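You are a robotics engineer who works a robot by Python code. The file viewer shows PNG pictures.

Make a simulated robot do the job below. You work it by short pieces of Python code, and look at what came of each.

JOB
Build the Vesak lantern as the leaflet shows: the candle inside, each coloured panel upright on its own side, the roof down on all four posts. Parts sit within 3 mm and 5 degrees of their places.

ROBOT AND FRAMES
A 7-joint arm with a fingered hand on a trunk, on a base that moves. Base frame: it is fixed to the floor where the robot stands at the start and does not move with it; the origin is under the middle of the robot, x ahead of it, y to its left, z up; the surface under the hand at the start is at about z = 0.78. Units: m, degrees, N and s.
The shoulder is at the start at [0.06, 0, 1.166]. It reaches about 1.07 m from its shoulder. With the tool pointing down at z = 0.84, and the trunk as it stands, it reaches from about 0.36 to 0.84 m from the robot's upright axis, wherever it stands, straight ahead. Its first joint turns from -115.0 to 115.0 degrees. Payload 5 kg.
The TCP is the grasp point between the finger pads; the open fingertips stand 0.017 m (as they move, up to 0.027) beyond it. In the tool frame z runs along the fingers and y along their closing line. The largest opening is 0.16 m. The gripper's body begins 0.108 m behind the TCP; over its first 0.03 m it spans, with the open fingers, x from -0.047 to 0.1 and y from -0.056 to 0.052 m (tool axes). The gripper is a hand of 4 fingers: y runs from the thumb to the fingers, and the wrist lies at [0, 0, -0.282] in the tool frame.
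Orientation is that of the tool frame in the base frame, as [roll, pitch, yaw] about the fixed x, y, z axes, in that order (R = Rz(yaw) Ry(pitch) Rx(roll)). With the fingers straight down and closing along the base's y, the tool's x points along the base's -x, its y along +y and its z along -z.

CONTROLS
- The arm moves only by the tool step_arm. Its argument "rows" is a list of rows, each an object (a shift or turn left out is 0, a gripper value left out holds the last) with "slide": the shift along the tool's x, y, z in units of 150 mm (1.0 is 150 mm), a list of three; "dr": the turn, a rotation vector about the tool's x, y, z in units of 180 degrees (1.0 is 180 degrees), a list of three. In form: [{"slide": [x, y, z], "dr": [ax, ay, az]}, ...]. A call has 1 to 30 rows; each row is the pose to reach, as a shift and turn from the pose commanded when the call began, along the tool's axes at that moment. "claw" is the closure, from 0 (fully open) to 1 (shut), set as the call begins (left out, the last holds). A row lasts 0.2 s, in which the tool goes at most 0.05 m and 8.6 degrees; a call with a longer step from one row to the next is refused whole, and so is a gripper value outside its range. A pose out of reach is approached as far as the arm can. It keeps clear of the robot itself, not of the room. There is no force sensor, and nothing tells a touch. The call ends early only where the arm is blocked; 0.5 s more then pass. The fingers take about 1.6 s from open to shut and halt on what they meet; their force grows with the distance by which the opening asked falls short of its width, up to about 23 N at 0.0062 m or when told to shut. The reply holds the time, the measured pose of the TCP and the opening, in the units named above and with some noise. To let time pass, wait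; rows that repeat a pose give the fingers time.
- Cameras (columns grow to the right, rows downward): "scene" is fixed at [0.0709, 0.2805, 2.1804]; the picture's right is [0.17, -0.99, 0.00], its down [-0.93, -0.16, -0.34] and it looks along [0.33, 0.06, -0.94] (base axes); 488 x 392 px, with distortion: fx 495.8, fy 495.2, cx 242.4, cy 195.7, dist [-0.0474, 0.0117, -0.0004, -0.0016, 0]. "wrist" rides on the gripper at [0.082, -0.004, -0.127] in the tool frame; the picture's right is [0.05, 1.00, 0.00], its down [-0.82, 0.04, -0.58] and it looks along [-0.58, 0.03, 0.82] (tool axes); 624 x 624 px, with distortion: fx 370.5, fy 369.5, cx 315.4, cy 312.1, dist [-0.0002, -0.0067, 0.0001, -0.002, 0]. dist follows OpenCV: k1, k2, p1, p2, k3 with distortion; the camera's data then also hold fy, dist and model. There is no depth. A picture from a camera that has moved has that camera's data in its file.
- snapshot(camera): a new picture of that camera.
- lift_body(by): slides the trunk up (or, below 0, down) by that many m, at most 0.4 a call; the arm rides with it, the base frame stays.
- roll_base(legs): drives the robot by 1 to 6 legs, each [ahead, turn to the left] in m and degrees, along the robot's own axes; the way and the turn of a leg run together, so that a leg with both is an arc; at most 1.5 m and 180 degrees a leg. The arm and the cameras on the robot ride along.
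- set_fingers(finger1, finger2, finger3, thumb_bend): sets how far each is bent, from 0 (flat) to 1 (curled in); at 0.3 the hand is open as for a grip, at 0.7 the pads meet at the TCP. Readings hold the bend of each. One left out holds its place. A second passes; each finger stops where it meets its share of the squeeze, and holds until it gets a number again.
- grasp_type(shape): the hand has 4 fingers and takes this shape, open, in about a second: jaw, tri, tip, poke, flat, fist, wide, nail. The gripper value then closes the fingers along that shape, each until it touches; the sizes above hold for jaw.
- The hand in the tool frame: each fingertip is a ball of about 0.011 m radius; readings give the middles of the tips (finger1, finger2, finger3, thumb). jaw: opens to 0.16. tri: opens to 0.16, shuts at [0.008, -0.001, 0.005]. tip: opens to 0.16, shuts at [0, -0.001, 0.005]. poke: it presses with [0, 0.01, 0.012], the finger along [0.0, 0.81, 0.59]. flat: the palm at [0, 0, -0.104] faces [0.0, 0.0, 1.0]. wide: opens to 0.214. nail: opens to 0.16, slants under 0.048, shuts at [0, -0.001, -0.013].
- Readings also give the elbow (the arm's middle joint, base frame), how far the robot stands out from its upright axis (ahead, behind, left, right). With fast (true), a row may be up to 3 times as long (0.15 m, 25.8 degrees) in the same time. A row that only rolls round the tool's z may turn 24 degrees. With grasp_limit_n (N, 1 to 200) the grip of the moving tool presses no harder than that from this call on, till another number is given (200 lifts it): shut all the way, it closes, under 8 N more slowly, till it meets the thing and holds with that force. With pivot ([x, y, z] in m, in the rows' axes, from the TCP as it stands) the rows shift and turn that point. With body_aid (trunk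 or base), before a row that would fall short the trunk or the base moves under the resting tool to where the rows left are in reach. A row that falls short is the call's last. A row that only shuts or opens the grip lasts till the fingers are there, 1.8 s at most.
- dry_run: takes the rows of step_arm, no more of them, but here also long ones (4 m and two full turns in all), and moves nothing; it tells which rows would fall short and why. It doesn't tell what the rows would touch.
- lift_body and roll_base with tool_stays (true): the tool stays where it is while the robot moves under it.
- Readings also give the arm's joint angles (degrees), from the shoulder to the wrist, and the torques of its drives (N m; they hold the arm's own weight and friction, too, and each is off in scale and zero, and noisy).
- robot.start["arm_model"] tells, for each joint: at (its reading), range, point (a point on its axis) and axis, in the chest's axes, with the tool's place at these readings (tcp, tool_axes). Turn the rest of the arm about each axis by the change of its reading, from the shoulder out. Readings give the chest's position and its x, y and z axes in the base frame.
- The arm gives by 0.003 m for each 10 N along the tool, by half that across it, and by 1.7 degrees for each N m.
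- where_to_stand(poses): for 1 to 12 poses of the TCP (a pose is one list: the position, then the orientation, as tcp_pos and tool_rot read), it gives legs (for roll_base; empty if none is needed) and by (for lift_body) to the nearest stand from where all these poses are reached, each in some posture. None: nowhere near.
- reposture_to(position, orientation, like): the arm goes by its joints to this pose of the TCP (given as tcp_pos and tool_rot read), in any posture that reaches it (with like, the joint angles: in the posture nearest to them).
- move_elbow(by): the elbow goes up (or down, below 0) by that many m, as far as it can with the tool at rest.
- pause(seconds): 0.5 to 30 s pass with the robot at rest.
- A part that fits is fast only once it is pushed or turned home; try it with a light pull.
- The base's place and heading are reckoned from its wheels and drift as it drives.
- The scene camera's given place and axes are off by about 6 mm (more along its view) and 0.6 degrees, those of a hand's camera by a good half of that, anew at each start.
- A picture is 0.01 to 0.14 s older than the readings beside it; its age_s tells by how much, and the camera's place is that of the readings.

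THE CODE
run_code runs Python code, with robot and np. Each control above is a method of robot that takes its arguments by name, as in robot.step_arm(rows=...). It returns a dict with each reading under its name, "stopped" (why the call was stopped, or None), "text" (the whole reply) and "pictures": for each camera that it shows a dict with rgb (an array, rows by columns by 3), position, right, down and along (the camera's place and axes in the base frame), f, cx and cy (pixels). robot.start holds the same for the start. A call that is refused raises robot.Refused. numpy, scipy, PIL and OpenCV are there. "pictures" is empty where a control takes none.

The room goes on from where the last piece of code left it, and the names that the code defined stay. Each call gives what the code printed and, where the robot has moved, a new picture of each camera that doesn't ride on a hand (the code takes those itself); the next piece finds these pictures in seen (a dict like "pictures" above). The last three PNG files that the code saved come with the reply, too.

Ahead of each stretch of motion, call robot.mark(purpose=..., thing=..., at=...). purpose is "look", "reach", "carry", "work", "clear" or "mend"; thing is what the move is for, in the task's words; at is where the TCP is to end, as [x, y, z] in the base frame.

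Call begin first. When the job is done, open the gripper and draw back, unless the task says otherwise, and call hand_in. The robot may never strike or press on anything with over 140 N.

Request:
begin()

```text
The code runs in /workdir/runs/start0.
time_s: 0.0
tcp_pos: [0.5446, -0.0328, 1.0562]
tool_rot: [180.0, 0.0, 180.0]
gripper_width: 0.1598
shape: jaw
bend: [0.3, 0.3, 0.3, 0.3]
fingertips: [[0.0292, 0.0901, 0.0066], [0.0, 0.0892, 0.0073], [-0.0298, 0.0896, 0.0065], [0.0001, -0.0923, 0.0034]]
joint angles: [7.7, 15.5, 4.3, 109.8, -18.8, 64.1, -110.2]
joint torques: [1.2, -27.39, 0.02, -13.45, 0.38, 0.01, 0.15]
elbow: [0.2028, -0.0145, 1.5246]
trunk travel left (down, up): [-0.775, 0.215]
robot x, y, heading: [0.0002, 0.0014, 0.2]
stands out: [0.603, 0.302, 0.345, 0.345]
chest position: [0.0006, -0.0002, 1.1689]
chest axes: [[1.0, 0.0, 0.0], [0.0, 1.0, 0.0], [0.0, 0.0, 1.0]]
at 0 s; pictures: scene
```

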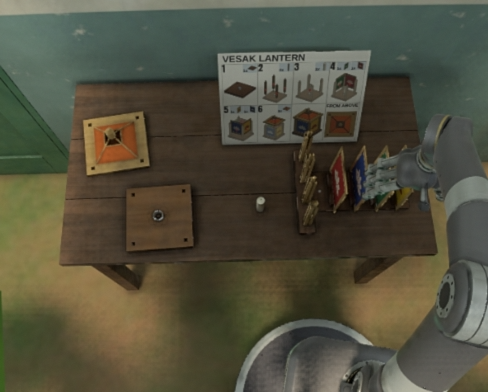

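```python
import cv2, json
from PIL import Image
print({k:(v if k!='pictures' else None) for k,v in robot.start.items()})
s=robot.snapshot(camera='scene'); w=robot.snapshot(camera='wrist')
print(s.keys()); 
ps=s['pictures']['scene']; pw=w['pictures']['wrist']
print({k:v for k,v in ps.items() if k!='rgb'}); print({k:v for k,v in pw.items() if k!='rgb'})
def save(a,name,z=1,crop=None):
    if crop: a=a[crop[1]:crop[3],crop[0]:crop[2]]
    a=cv2.resize(np.ascontiguousarray(a),None,fx=z,fy=z,interpolation=cv2.INTER_CUBIC)
    Image.fromarray(a.astype(np.uint8)).save(name)
save(ps['rgb'],'a.png',3,(40,30,488,290))
save(ps['rgb'],'b.png',7,(210,40,380,155))
save(pw['rgb'],'c.png',1.5)
```

```text
{'stopped': None, 'text': 'time_s: 0.0\ntcp_pos: [0.5446, -0.0328, 1.0562]\ntool_rot: [180.0, 0.0, 180.0]\ngripper_width: 0.1598\nshape: jaw\nbend: [0.3, 0.3, 0.3, 0.3]\nfingertips: [[0.0292, 0.0901, 0.0066], [0.0, 0.0892, 0.0073], [-0.0298, 0.0896, 0.0065], [0.0001, -0.0923, 0.0034]]\njoint angles: [7.7, 15.5, 4.3, 109.8, -18.8, 64.1, -110.2]\njoint torques: [1.2, -27.39, 0.02, -13.45, 0.38, 0.01, 0.15]\nelbow: [0.2028, -0.0145, 1.5246]\ntrunk travel left (down, up): [-0.775, 0.215]\nrobot x, y, heading: [0.0002, 0.0014, 0.2]\nstands out: [0.603, 0.302, 0.345, 0.345]\nchest position: [0.0006, -0.0002, 1.1689]\nchest axes: [[1.0, 0.0, 0.0], [0.0, 1.0, 0.0], [0.0, 0.0, 1.0]]', 'time_s': 0.0, 'tcp_pos': [0.5446, -0.0328, 1.0562], 'tool_rot': [180.0, 0.0, 180.0], 'gripper_width': 0.1598, 'shape': 'jaw', 'bend': [0.3, 0.3, 0.3, 0.3], 'fingertips': [[0.0292, 0.0901, 0.0066], [0.0, 0.0892, 0.0073], [-0.0298, 0.0896, 0.0065], [0.0001, -0.0923, 0.0034]], 'joint angles': [7.7, 15.5, 4.3, 109.8, -18.8, 64.1, -110.2], 'joint torques': [1.2, -27.39, 0.02, -13.45, 0.38, 0.01, 0.15], 'elbow': [0.2028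, -0.0145, 1.5246], 'trunk travel left (down, up)': [-0.775, 0.215], 'robot x, y, heading': [0.0002, 0.0014, 0.2], 'stands out': [0.603, 0.302, 0.345, 0.345], 'chest position': [0.0006, -0.0002, 1.1689], 'chest axes': [[1.0, 0.0, 0.0], [0.0, 1.0, 0.0], [0.0, 0.0, 1.0]], 'pictures': None, 'arm_model': {'at': [7.68, 15.51, 4.27, 109.8, -18.79, 64.12, -110.15], 'range': [[-112.0, 112.0], [-18.0, 155.0], [-147.0, 147.0], [2.0, 147.0], [-164.0, 164.0], [-164.0, 164.0], [-172.0, 172.0]], 'point': [[0.0599, -0.0001, -0.1029], [0.0599, -0.0001, -0.0029], [0.0907, -0.0042, 0.1089], [0.2005, -0.0161, 0.3593], [0.3259, -0.0231, 0.319], [0.5439, -0.0336, 0.1646], [0.5439, -0.0336, 0.0946]], 'axis': [[0.0, 0.0, -1.0], [0.1337, 0.991, 0.0001], [0.265, -0.0358, 0.9636], [0.0622, 0.9979, 0.02], [0.8156, -0.0393, -0.5773], [0.2984, 0.8129, -0.5001], [0.0002, 0.0, -1.0]], 'slides': [False, False, False, False, False, False, False], 'tcp': [0.5439, -0.0336, -0.1171], 'tool_axes': [[-1.0, 0.0, -0.0002], [0.0, 1.0, 0.0], [0.0002, 0.0, -1.0]]}}
dict_keys(['stopped', 'text', 'taken', 'pictures'])
{'position': array([0.0709, 0.2805, 2.1804]), 'right': array([ 0.1658, -0.9862,  0.    ]), 'down': array([-0.9288, -0.1561, -0.3359]), 'along': array([ 0.3313,  0.0557, -0.9419]), 'f': 495.8, 'cx': 242.4, 'cy': 195.7, 'fy': 495.2, 'dist': array([-0.0474,  0.0117, -0.0004, -0.0016,  0.    ]), 'model': 'radial', 'age_s': 0.121}
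{'position': array([ 0.4631, -0.0393,  1.1816]), 'right': array([-5.180e-02,  9.987e-01,  2.000e-04]), 'down': array([0.8151, 0.0422, 0.5777]), 'along': array([ 0.5769,  0.03  , -0.8162]), 'f': 370.5, 'cx': 315.4, 'cy': 312.1, 'fy': 369.5, 'dist': array([-0.0002, -0.0067,  0.0001, -0.002 ,  0.    ]), 'model': 'radial', 'age_s': 0.044}
at 0 s; pictures: a.png, b.png, c.png
```

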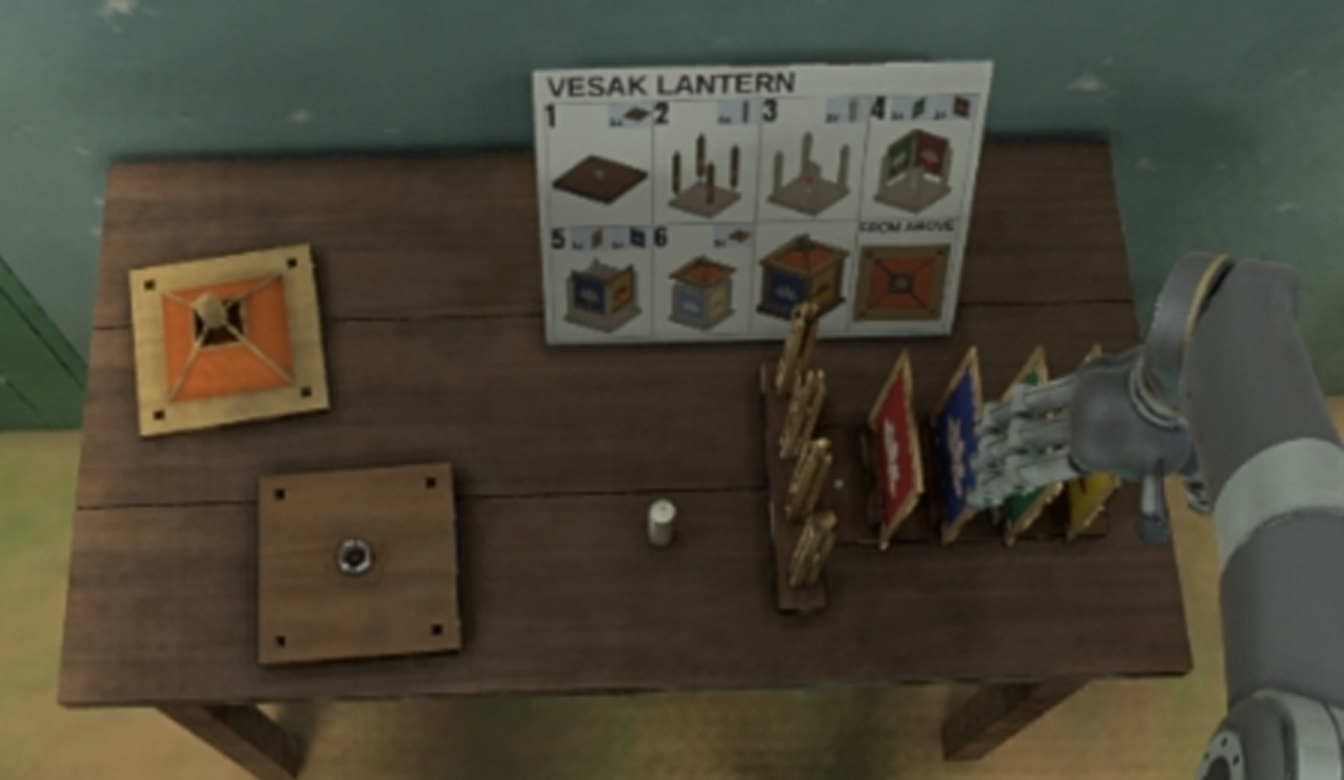

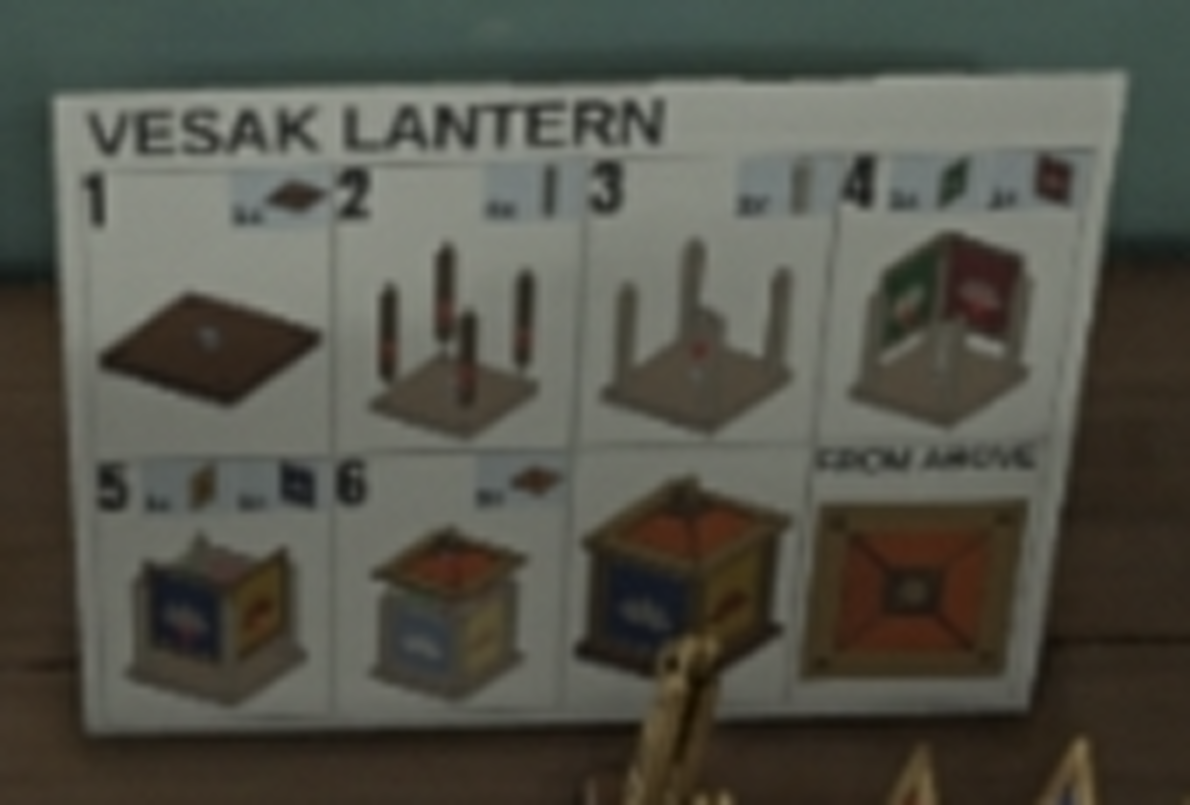

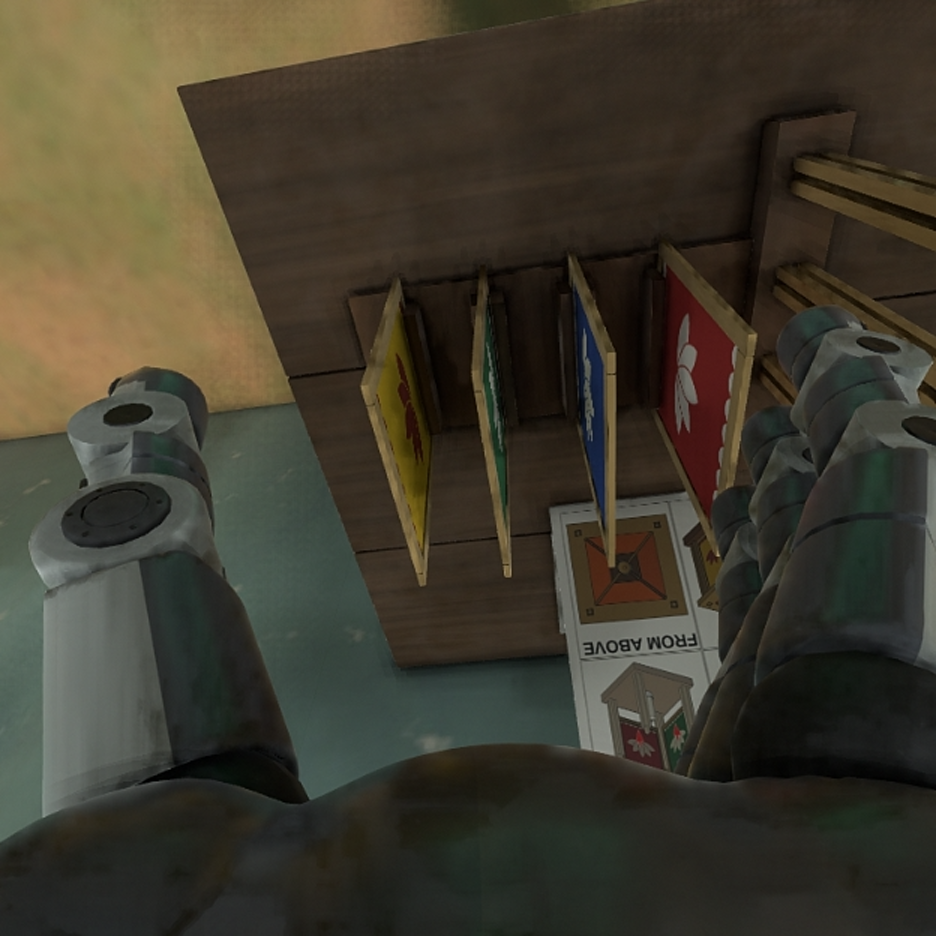

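```python
from scipy.spatial.transform import Rotation as Rot
from scipy.optimize import least_squares
np.set_printoptions(precision=4,suppress=True)
def snap(cam='wrist',n=1):
    ps=[robot.snapshot(camera=cam)['pictures'][cam] for i in range(n)]
    p=dict(ps[-1]); p['rgb']=np.mean([q['rgb'].astype(float) for q in ps],0).round().astype(np.uint8)
    for k in ['position','right','down','along']: p[k]=np.mean([q[k] for q in ps],0)
    return p
def KD(p): return np.array([[p['f'],0,p['cx']],[0,p['fy'],p['cy']],[0,0,1.]]),np.array(p['dist'],float)
def RC(p):
    M=np.array([p['right'],p['down'],p['along']],float).T
    u,s,vt=np.linalg.svd(M); return u@vt
def ray(p,uv):
    K,D=KD(p); xy=cv2.undistortPoints(np.array(uv,float).reshape(-1,1,2),K,D).reshape(-1,2)
    d=np.c_[xy,np.ones(len(xy))]@RC(p).T
    return d/np.linalg.norm(d,axis=1)[:,None]
def onz(p,uv,z):
    d=ray(p,uv); o=np.array(p['position']); return o+d*((z-o[2])/d[:,2])[:,None]
def proj(p,X):
    K,D=KD(p); Xc=(np.array(X,float).reshape(-1,3)-p['position'])@RC(p)
    return cv2.projectPoints(Xc,np.zeros(3),np.zeros(3),K,D)[0].reshape(-1,2)
def tri(obs):
    A=np.zeros((3,3));b=np.zeros(3)
    for p,uv in obs:
        d=ray(p,uv)[0];M=np.eye(3)-np.outer(d,d);A+=M;b+=M@p['position']
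    X=np.linalg.solve(A,b); return X,[proj(p,X)[0]-uv for p,uv in obs]
def view(p,name,crop=None,z=3,gam=1.0,pts=None,grid=True,lines=None,step=None):
    a=p['rgb'] if isinstance(p,dict) else p
    if crop is None: crop=(0,0,a.shape[1],a.shape[0])
    x0,y0,x1,y1=[int(c) for c in crop]; x0=max(x0,0);y0=max(y0,0);x1=min(x1,a.shape[1]);y1=min(y1,a.shape[0])
    a=a[y0:y1,x0:x1].astype(np.float32)
    a=cv2.resize(a,None,fx=z,fy=z,interpolation=cv2.INTER_CUBIC)
    a=(np.clip(a/255,0,1)**gam*255).astype(np.uint8).copy()
    f=lambda q:(int(round((q[0]-x0+.5)*z-.5)),int(round((q[1]-y0+.5)*z-.5)))
    if grid:
        st=step or (10 if z>=5 else 20 if z>=2.5 else 50)
        for x in range((x0//st+1)*st,x1,st):
            X=f((x,0))[0]; cv2.line(a,(X,0),(X,8),(255,255,0),1); cv2.putText(a,str(x),(X-12,20),0,.38,(255,255,0),1)
        for y in range((y0//st+1)*st,y1,st):
            Y=f((0,y))[1]; cv2.line(a,(0,Y),(8,Y),(255,255,0),1); cv2.putText(a,str(y),(10,Y+4),0,.38,(255,255,0),1)
    if pts is not None:
        for q in np.array(pts).reshape(-1,2): cv2.drawMarker(a,f(q),(0,255,255),cv2.MARKER_CROSS,9,1)
    if lines is not None:
        for q,r in lines: cv2.line(a,f(q),f(r),(0,255,255),1,cv2.LINE_AA)
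    Image.fromarray(a).save(name)
S0=snap('scene',12); W0=snap('wrist',6)
view(S0,'a.png',(70,100,210,260),7,0.7)
view(S0,'b.png',(245,120,430,245),7,0.7)
view(W0,'c.png',(220,50,624,400),3,0.6)
```

```text
at 0 s; pictures: a.png, b.png, c.png
```

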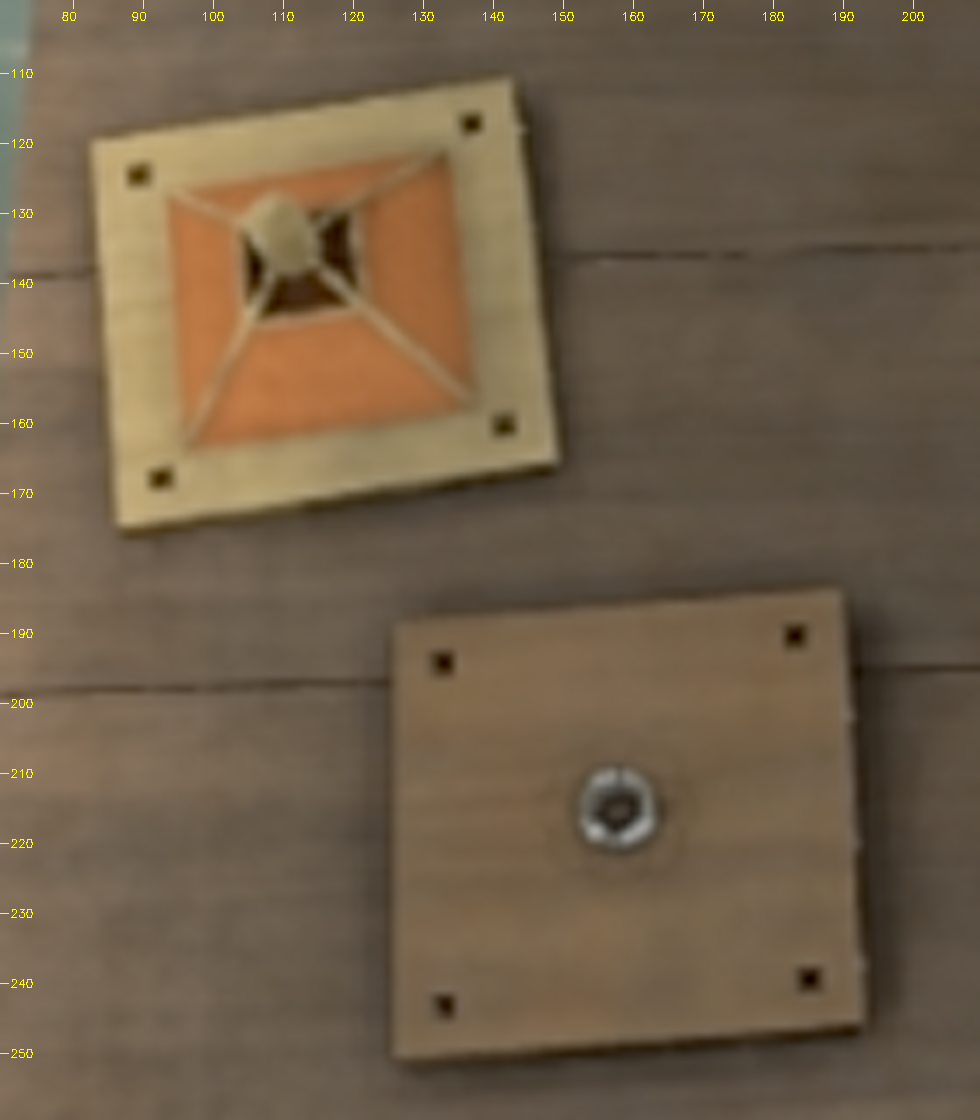

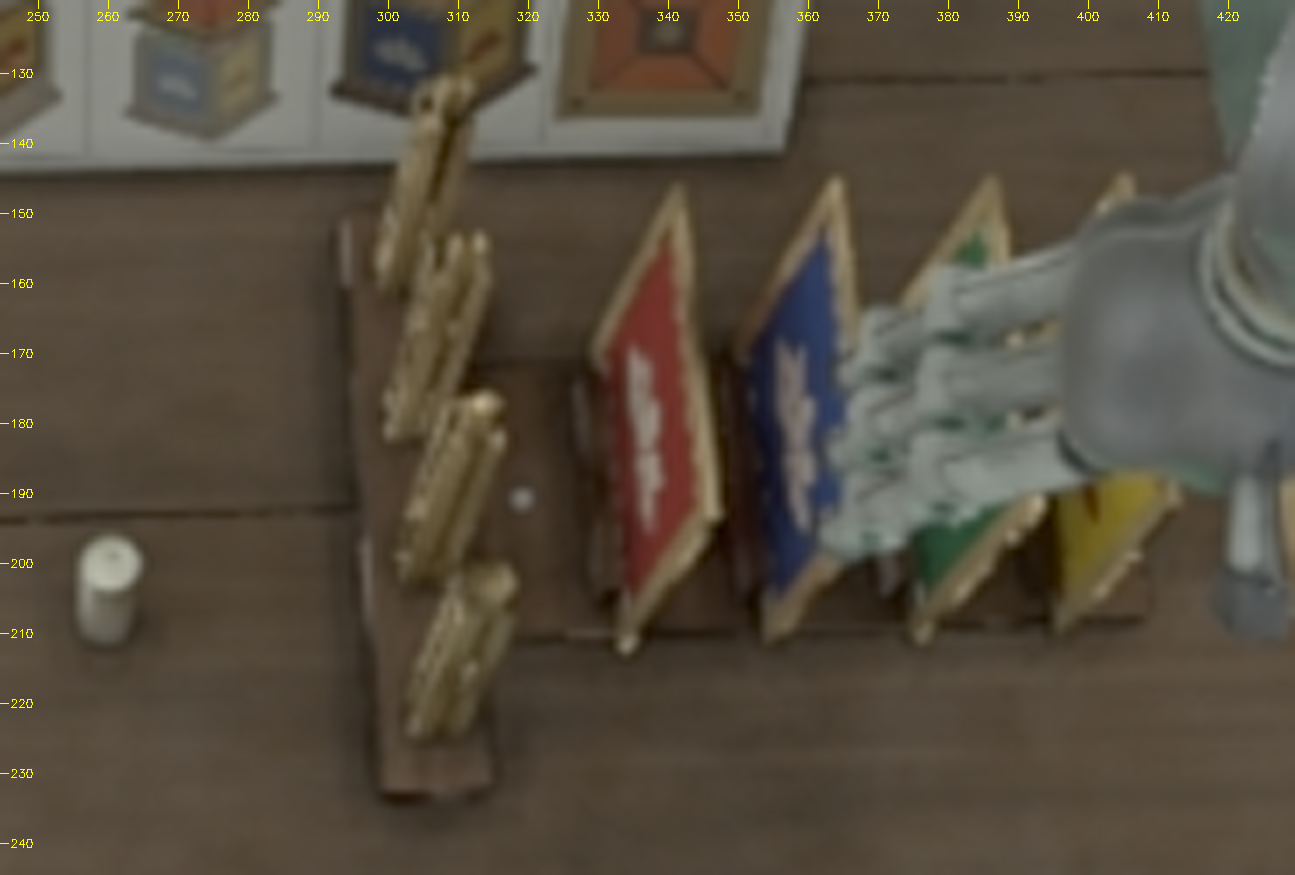

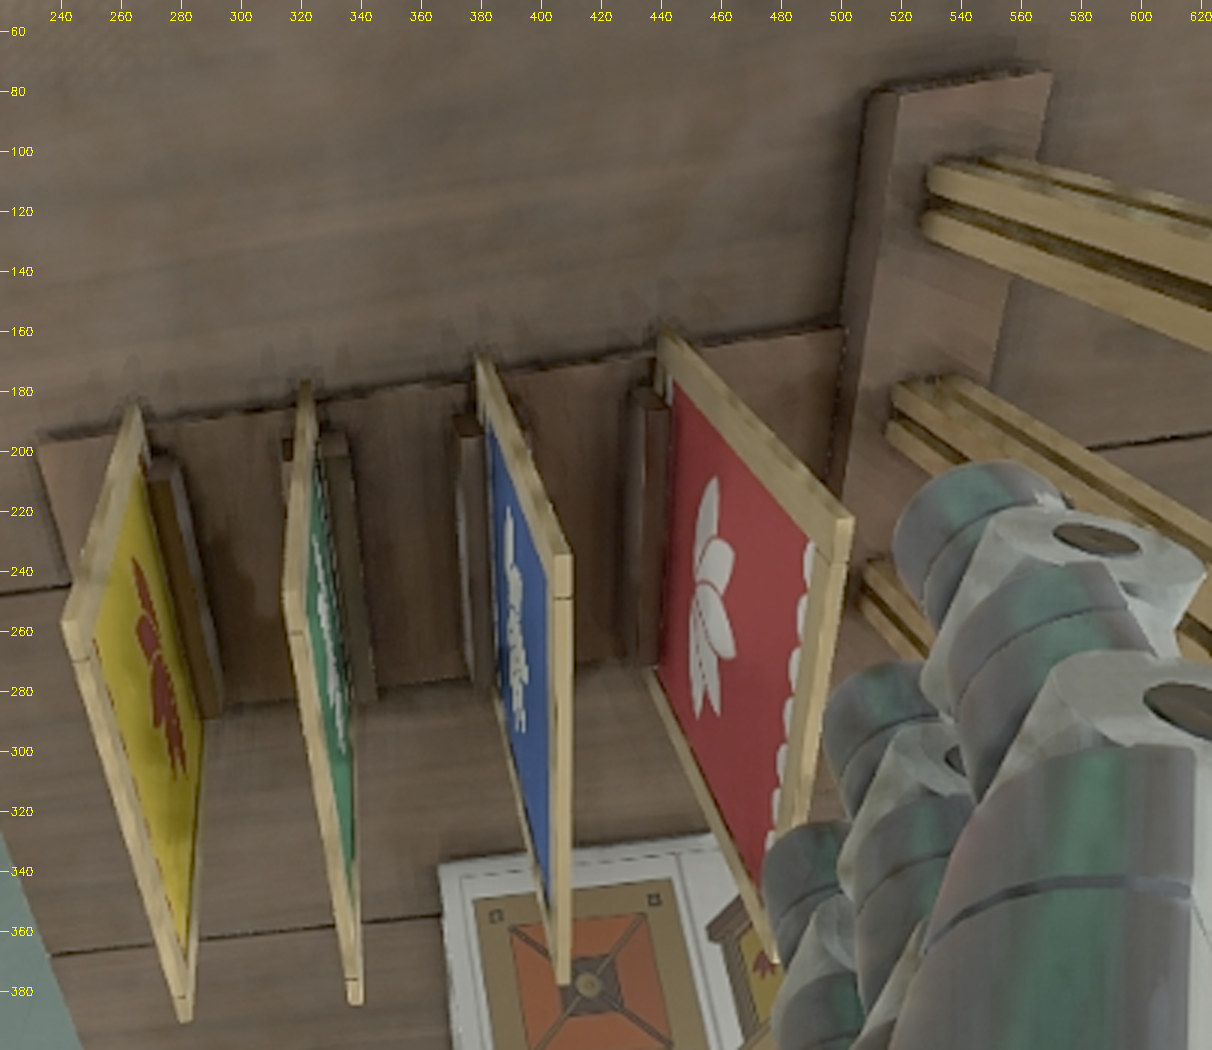

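```python
print('base holes',onz(S0,[(132.9,194.2),(183.1,190.3),(185.3,239.3),(133.2,243.2),(157.8,215.3)],0.792))
print('base corners',onz(S0,[(125.8,188.7),(190,183.7),(193.3,245.2),(125.7,250.5)],0.792))
print('roof holes',onz(S0,[(89.4,124.5),(136.9,117.1),(141.6,160.2),(92.6,167.8)],0.79))
print('roof corners',onz(S0,[(82.5,119.8),(142.8,110.6),(149.6,165),(86.2,174.5)],0.79))
print('candle',onz(S0,[(259.7,208)],0.78))
print('table',onz(S0,[(76,83),(410,75),(437,253),(60,264)],0.78))
print('red top near',tri([(S0,(346,193)),(W0,(499,223))]))
print('red top far',tri([(S0,(341.5,146.5)),(W0,(478,371))]))
print('blue top far',tri([(S0,(364,145.5)),(W0,(407.5,378))]))
print('green top far',tri([(S0,(386,145)),(W0,(338,384))]))
print('yellow top far',tri([(S0,(405.5,145)),(W0,(281.5,390))]))
print('red bot near',tri([(S0,(334,212.5)),(W0,(442,160))]))
print('green bot near',tri([(S0,(376,211)),(W0,(322,177))]))
print('table corner',tri([(S0,(437,253)),(W0,(118.5,58.5))]))
print('table corner far',tri([(S0,(410,75)),(W0,(265,445))]))
view(S0,'a.png',(215,45,375,150),8,0.7,grid=False)
view(W0['rgb'][::-1,::-1],'b.png',(624-500,624-530,624-360,624-320),6,0.7,grid=False)
```

```text
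base holes [[0.5098 0.6852 0.792 ]
 [0.5468 0.54   0.792 ]
 [0.4001 0.5028 0.792 ]
 [0.3636 0.6486 0.792 ]
 [0.4578 0.5972 0.792 ]]
base corners [[0.5233 0.7104 0.792 ]
 [0.5709 0.5239 0.792 ]
 [0.3868 0.4766 0.792 ]
 [0.3391 0.6647 0.792 ]]
roof holes [[0.7152 0.8776 0.79  ]
 [0.7653 0.7356 0.79  ]
 [0.6227 0.6859 0.79  ]
 [0.5734 0.8279 0.79  ]]
roof corners [[0.7279 0.9039 0.79  ]
 [0.7911 0.7226 0.79  ]
 [0.6111 0.6581 0.79  ]
 [0.5488 0.8413 0.79  ]]
candle [[0.5336 0.3061 0.78  ]]
table [[ 0.861   0.9674  0.78  ]
 [ 1.0752 -0.1148  0.78  ]
 [ 0.4826 -0.224   0.78  ]
 [ 0.2707  0.8454  0.78  ]]
red top near (array([0.5513, 0.0847, 0.9538]), [array([-0.1735,  1.34  ]), array([-0.7312,  5.6126])])
red top far (array([0.685 , 0.1114, 0.9519]), [array([-0.8523,  1.1928]), array([-2.2836,  3.9527])])
blue top far (array([0.6985, 0.0515, 0.9507]), [array([-1.2931,  1.3084]), array([-3.329 ,  4.4681])])
green top far (array([ 0.7143, -0.009 ,  0.9448]), [array([-1.514,  0.962]), array([-3.884 ,  3.5231])])
yellow top far (array([ 0.7247, -0.0618,  0.9441]), [array([-1.8772,  0.6227]), array([-5.0045,  2.7949])])
red bot near (array([0.5455, 0.0889, 0.8037]), [array([0.0986, 0.8579]), array([0.2869, 2.7185])])
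green bot near (array([ 0.5613, -0.0271,  0.8283]), [array([0.1835, 0.9282]), array([0.8129, 2.9656])])
table corner (array([ 0.4787, -0.2164,  0.7873]), [array([-1.7325,  0.3382]), array([-5.5199,  1.4747])])
table corner far (array([ 1.0923, -0.1131,  0.7499]), [array([-3.0622,  0.6473]), array([-4.9744,  2.1053])])
at 0 s; pictures: a.png, b.png
```

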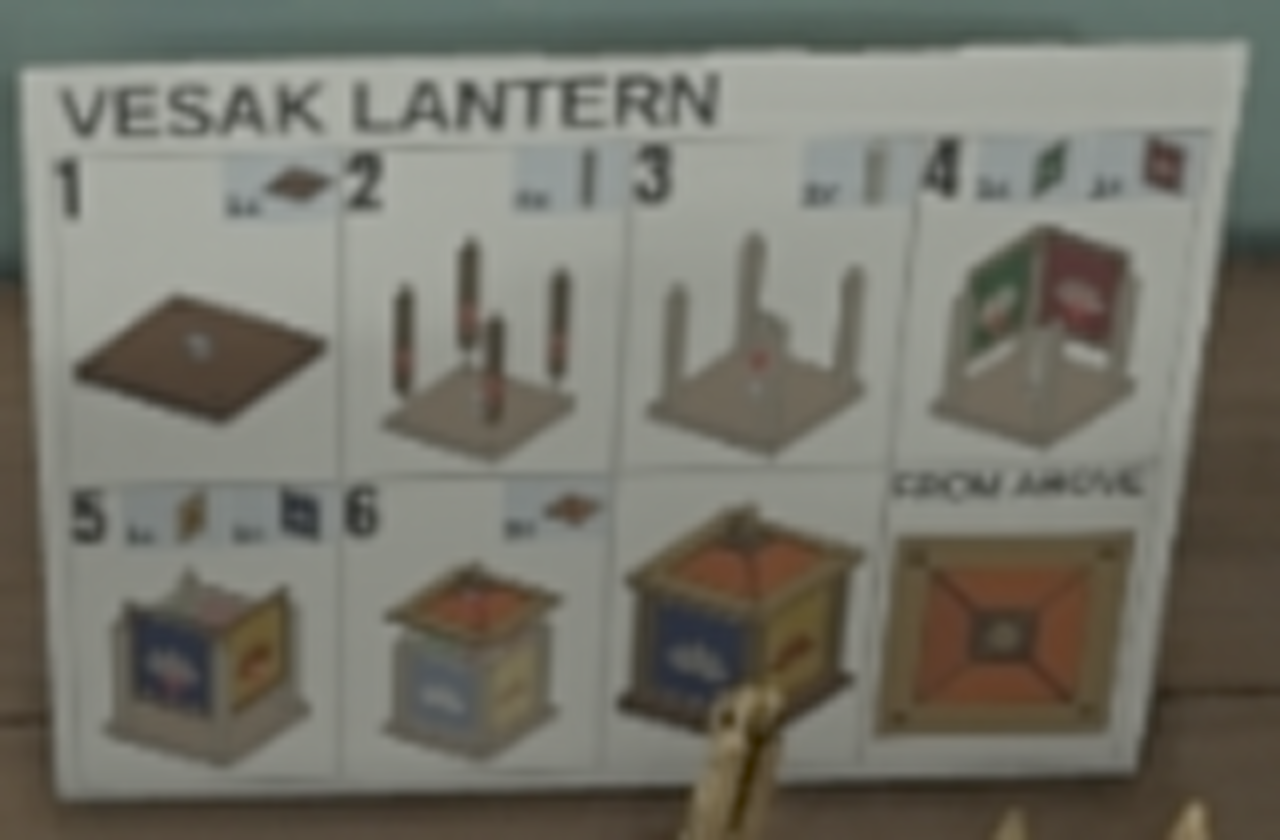

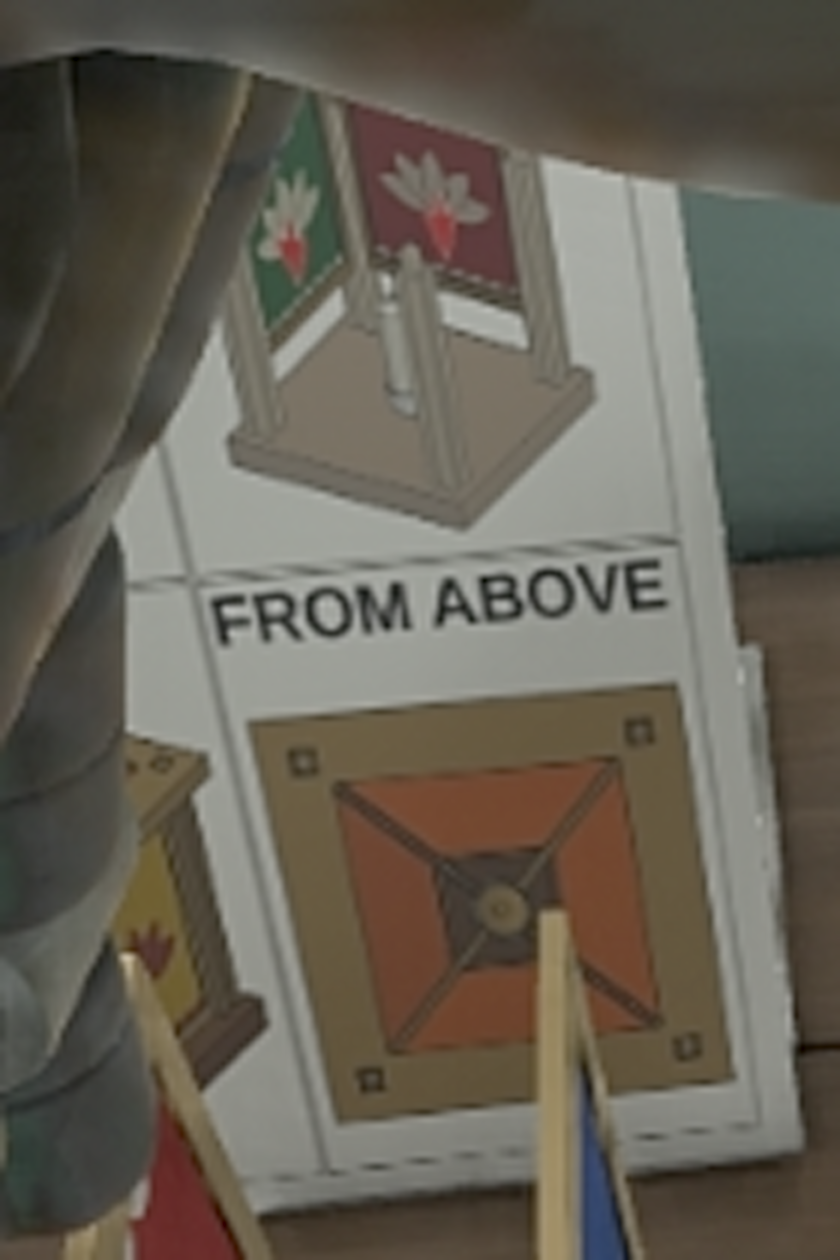

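```python
def rectify(p,O,ex,ey,w,h,res=0.0004):
    xs=np.arange(0,w,res); ys=np.arange(h,0,-res)
    X=np.array(O)[None,None]+xs[None,:,None]*np.array(ex)+ys[:,None,None]*np.array(ey)
    uv=proj(p,X.reshape(-1,3)).reshape(len(ys),len(xs),2).astype(np.float32)
    return cv2.remap(p['rgb'],uv[...,0],uv[...,1],cv2.INTER_CUBIC)
# panel tops from wrist image at z=0.945
for nm,a,b in [('red',(499.5,223),(477,371)),('blue',(407,235),(407.5,378)),('green',(317,246),(338,384)),('yellow',(244,258),(281.5,390))]:
    for z in (0.94,0.95):
        P=onz(W0,[a,b],z); d=P[1]-P[0]; print(nm,z,P.ravel(),np.linalg.norm(d),np.degrees(np.arctan2(d[1],d[0])))
ims=[];ims2=[]
for nm,a,b,off in [('red',(499.5,223),(477,371),0),('blue',(407,235),(407.5,378),0),('green',(317,246),(338,384),0),('yellow',(244,258),(281.5,390),0)]:
    P=onz(W0,[a,b],0.94); d=P[1]-P[0]; d/=np.linalg.norm(d)
    O=P[0]-d*0.02; O[2]=0.77
    ims.append(rectify(W0,O,d,[0,0,1],0.18,0.19,0.0006))
    O2=O+np.array([0.0,0,0])
    ims2.append(rectify(S0,O2,d,[0,0,1],0.18,0.19,0.0006))
view(np.vstack([np.hstack(ims),np.hstack(ims2)]),'a.png',z=1,gam=0.7,grid=False)
```

```text
red 0.94 [0.5526 0.0916 0.94   0.6915 0.1188 0.94  ] 0.14160077117002762 11.057623115659757
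red 0.95 [0.5489 0.0862 0.95   0.6821 0.1123 0.95  ] 0.1357398120984203 11.057623115659753
blue 0.94 [0.5647 0.03   0.94   0.7035 0.0577 0.94  ] 0.1415995988660268 11.290701359214172
blue 0.95 [0.5605 0.0271 0.95   0.6936 0.0537 0.95  ] 0.1357386883169363 11.290701359214161
green 0.94 [ 0.5763 -0.0322  0.94    0.7145 -0.0052  0.94  ] 0.14084349123586085 11.05905418562435
green 0.95 [ 0.5716 -0.0325  0.95    0.7041 -0.0066  0.95  ] 0.13501387653238972 11.059054185624353
yellow 0.94 [ 0.5885 -0.0844  0.94    0.7252 -0.0575  0.94  ] 0.1393164383321336 11.15506663953187
yellow 0.95 [ 0.5833 -0.0826  0.95    0.7144 -0.0567  0.95  ] 0.1335500294607706 11.155066639531858
at 0 s; pictures: a.png
```

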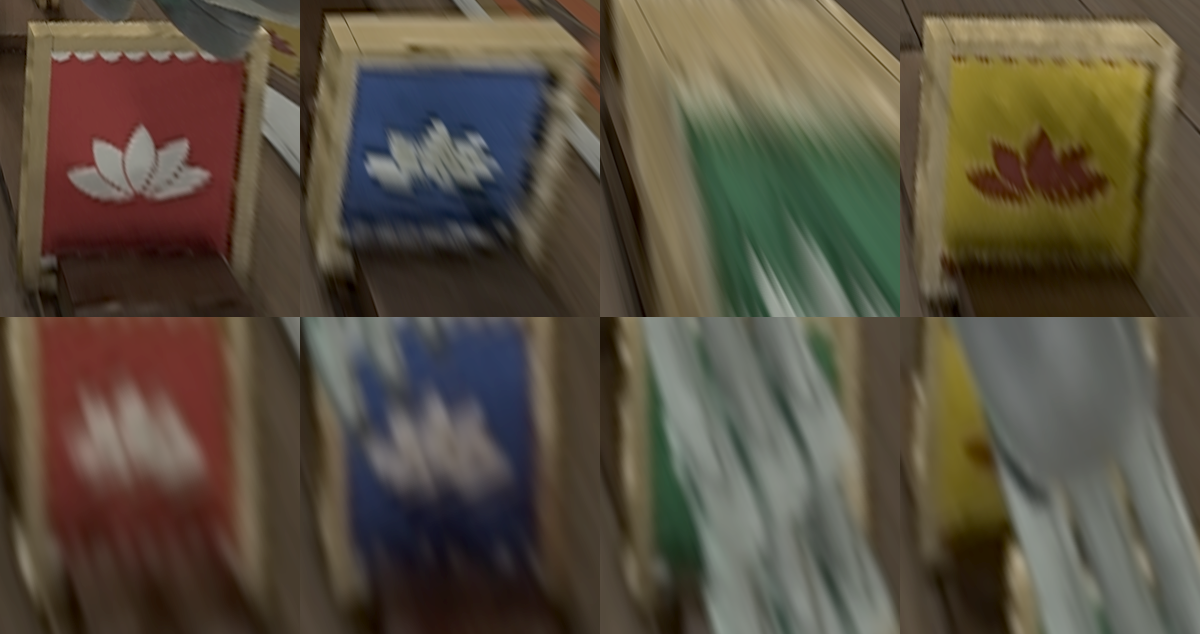

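```python
for i in range(4):
    s=robot.snapshot(camera='wrist'); print(s['pictures']['wrist']['position'],s['pictures']['wrist']['along'],s['pictures']['wrist']['age_s'],s['taken'])
print(s['text'])
for z in (0.1,0.2,0.3,0.4):
    print(z,onz(S0,[(234,390),(246,358),(270,332),(313,319),(350,328)],z)[:,:2].ravel())
for z in (0.3,0.6,0.9,1.2):
    print('trunk',z,onz(S0,[(288,355),(310,337),(350,340)],z)[:,:2].ravel())
print('legs',onz(S0,[(134,288),(362,283)],0.0))
poses=[[0.669,0.782,0.86,180,0,199.3],[0.669,0.782,1.05,180,0,199.3],[0.655,-0.07,0.93,180,0,191],[0.655,-0.07,1.0,180,0,191],[0.40,0.503,0.95,180,0,194],[0.38,0.576,1.1,180,0,284],[0.53,0.612,1.1,180,0,284]]
print(robot.where_to_stand(poses=poses))
print('posts bottoms',onz(S0,[(307.5,222),(305.5,200),(303.5,179.5),(302,158.5)],0.80))
print('posts tops',onz(S0,[(314,204),(312,180),(310,156),(308,134)],0.955))
view(S0,'a.png',(180,230,488,392),4,0.7)
```

```text
[ 0.4631 -0.0393  1.1816] [ 0.5769  0.03   -0.8162] 0.044 
[ 0.4631 -0.0393  1.1816] [ 0.5769  0.03   -0.8162] 0.044 
[ 0.4631 -0.0393  1.1816] [ 0.5769  0.03   -0.8162] 0.044 
[ 0.4631 -0.0393  1.1816] [ 0.5769  0.03   -0.8162] 0.044 
taken
0.1 [-0.0041  0.3009  0.1231  0.2743  0.2394  0.1946  0.3196  0.0279  0.3081
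 -0.1264]
0.2 [-0.0005  0.2999  0.1206  0.2746  0.2313  0.1988  0.3077  0.0401  0.2967
 -0.1068]
0.3 [ 0.0031  0.299   0.1181  0.2749  0.2232  0.2029  0.2957  0.0522  0.2853
 -0.0873]
0.4 [ 0.0067  0.298   0.1156  0.2752  0.2151  0.207   0.2838  0.0643  0.2739
 -0.0677]
trunk 0.3 [ 0.1534  0.1262  0.2294  0.0551  0.2424 -0.0916]
trunk 0.6 [ 0.1402  0.1508  0.2041  0.0911  0.2151 -0.0322]
trunk 0.9 [0.127  0.1754 0.1788 0.127  0.1877 0.0271]
trunk 1.2 [0.1139 0.2    0.1536 0.163  0.1603 0.0865]
legs [[ 0.3339  0.8072  0.    ]
 [ 0.5213 -0.1794  0.    ]]
{'stopped': None, 'text': 'legs: [[0.0, 31.0], [0.4373, 0.0], [0.0, -31.0]]\nby: 0.2', 'legs': [[0.0, 31.0], [0.4373, 0.0], [0.0, -31.0]], 'by': 0.2, 'pictures': {}}
posts bottoms [[0.5077 0.1621 0.8   ]
 [0.574  0.1763 0.8   ]
 [0.6376 0.1902 0.8   ]
 [0.7051 0.2033 0.8   ]]
posts tops [[0.5102 0.1646 0.955 ]
 [0.5763 0.1778 0.955 ]
 [0.6448 0.1915 0.955 ]
 [0.7098 0.2048 0.955 ]]
at 0 s; pictures: scene, a.png
```

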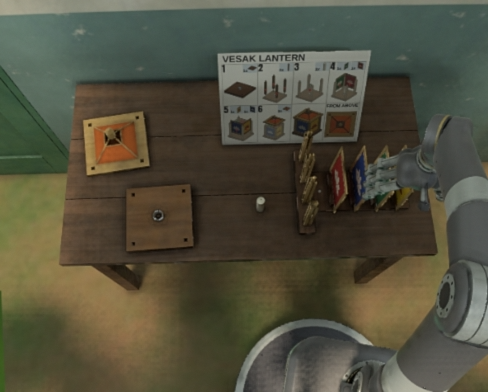

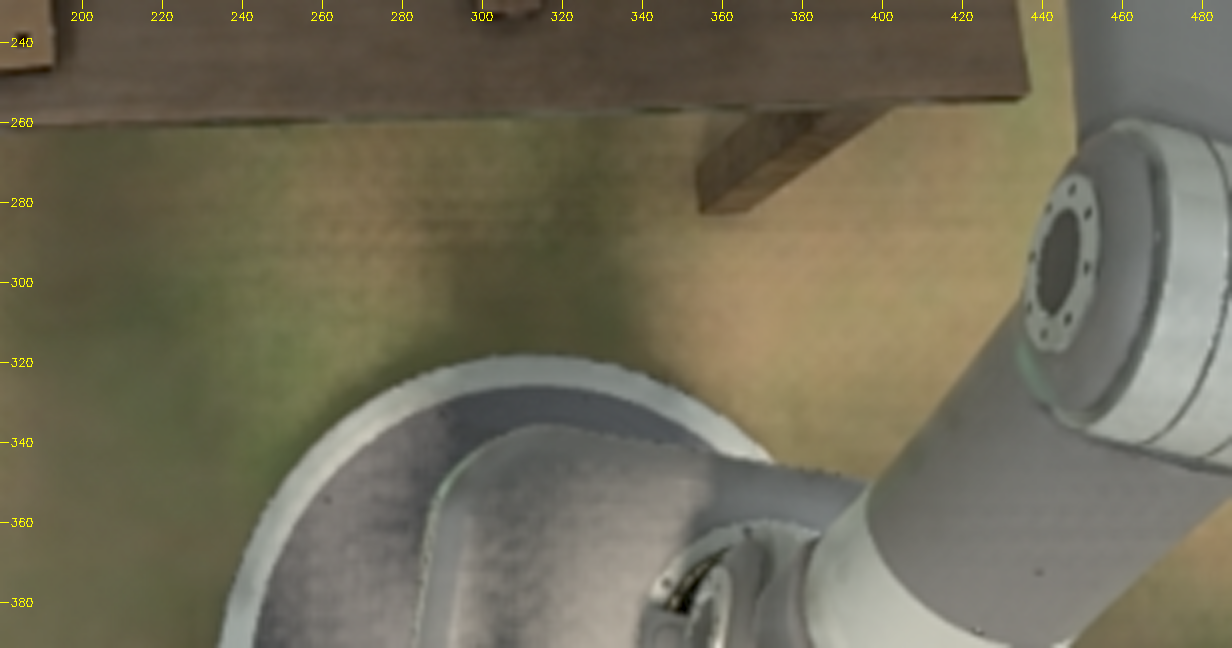

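```python
robot.mark(purpose='reach',thing='posts',at=[0.545,-0.033,1.056])
r=robot.roll_base(legs=[[0,-91],[-0.337,0],[0,97]],tool_stays=True)
print(r['text'])
```

```text
time_s: 31.5
tcp_pos: [0.5447, -0.0588, 1.0597]
tool_rot: [179.7, 0.1, 177.9]
gripper_width: 0.1598
shape: jaw
bend: [0.3, 0.3, 0.3, 0.3]
fingertips: [[0.0296, 0.0899, 0.0062], [-0.0004, 0.0901, 0.0055], [-0.0301, 0.0894, 0.0061], [0.0001, -0.0923, 0.0034]]
joint angles: [14.4, 29.4, 17.0, 89.2, -29.6, 73.9, -139.4]
joint torques: [1.31, -34.63, 2.05, -13.6, 0.46, 0.06, 0.13]
elbow: [0.2321, 0.1354, 1.4846]
trunk travel left (down, up): [-0.775, 0.215]
robot x, y, heading: [0.0313, 0.33, -35.4]
stands out: [0.716, 0.302, 0.345, 0.345]
chest position: [0.0317, 0.3326, 1.1697]
chest axes: [[0.8136, -0.5814, -0.0001], [0.5814, 0.8136, 0.0], [0.0001, 0.0, 1.0]]
stopped in leg 3: the robot was blocked (the scanner: something stands in the base's way); the commanded pose is now the measured one
at 31 s; pictures: scene
```

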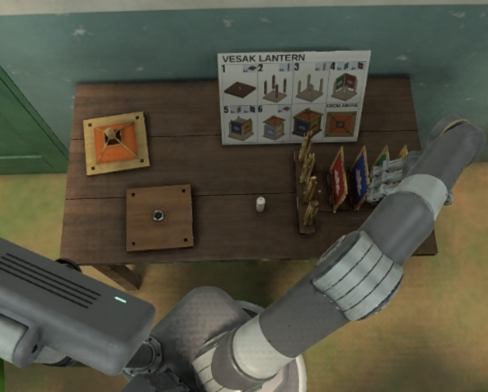

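```python
S1=snap('scene',8); W1=snap('wrist',4)
view(S1,'a.png',(0,180,330,392),4,0.7)
view(W1,'b.png',None,1.5,0.7)
d=np.abs(S1['rgb'].astype(int)-S0['rgb'].astype(int)).sum(2)
view(np.dstack([np.clip(d*3,0,255)]*3).astype(np.uint8),'c.png',None,2.5)
print(W1['position'],W1['along'],W1['right'])
```

```text
[ 0.4645 -0.0598  1.1873] [ 0.5782  0.0117 -0.8158] [-0.0167  0.9999  0.0025]
at 31 s; pictures: a.png, b.png, c.png
```

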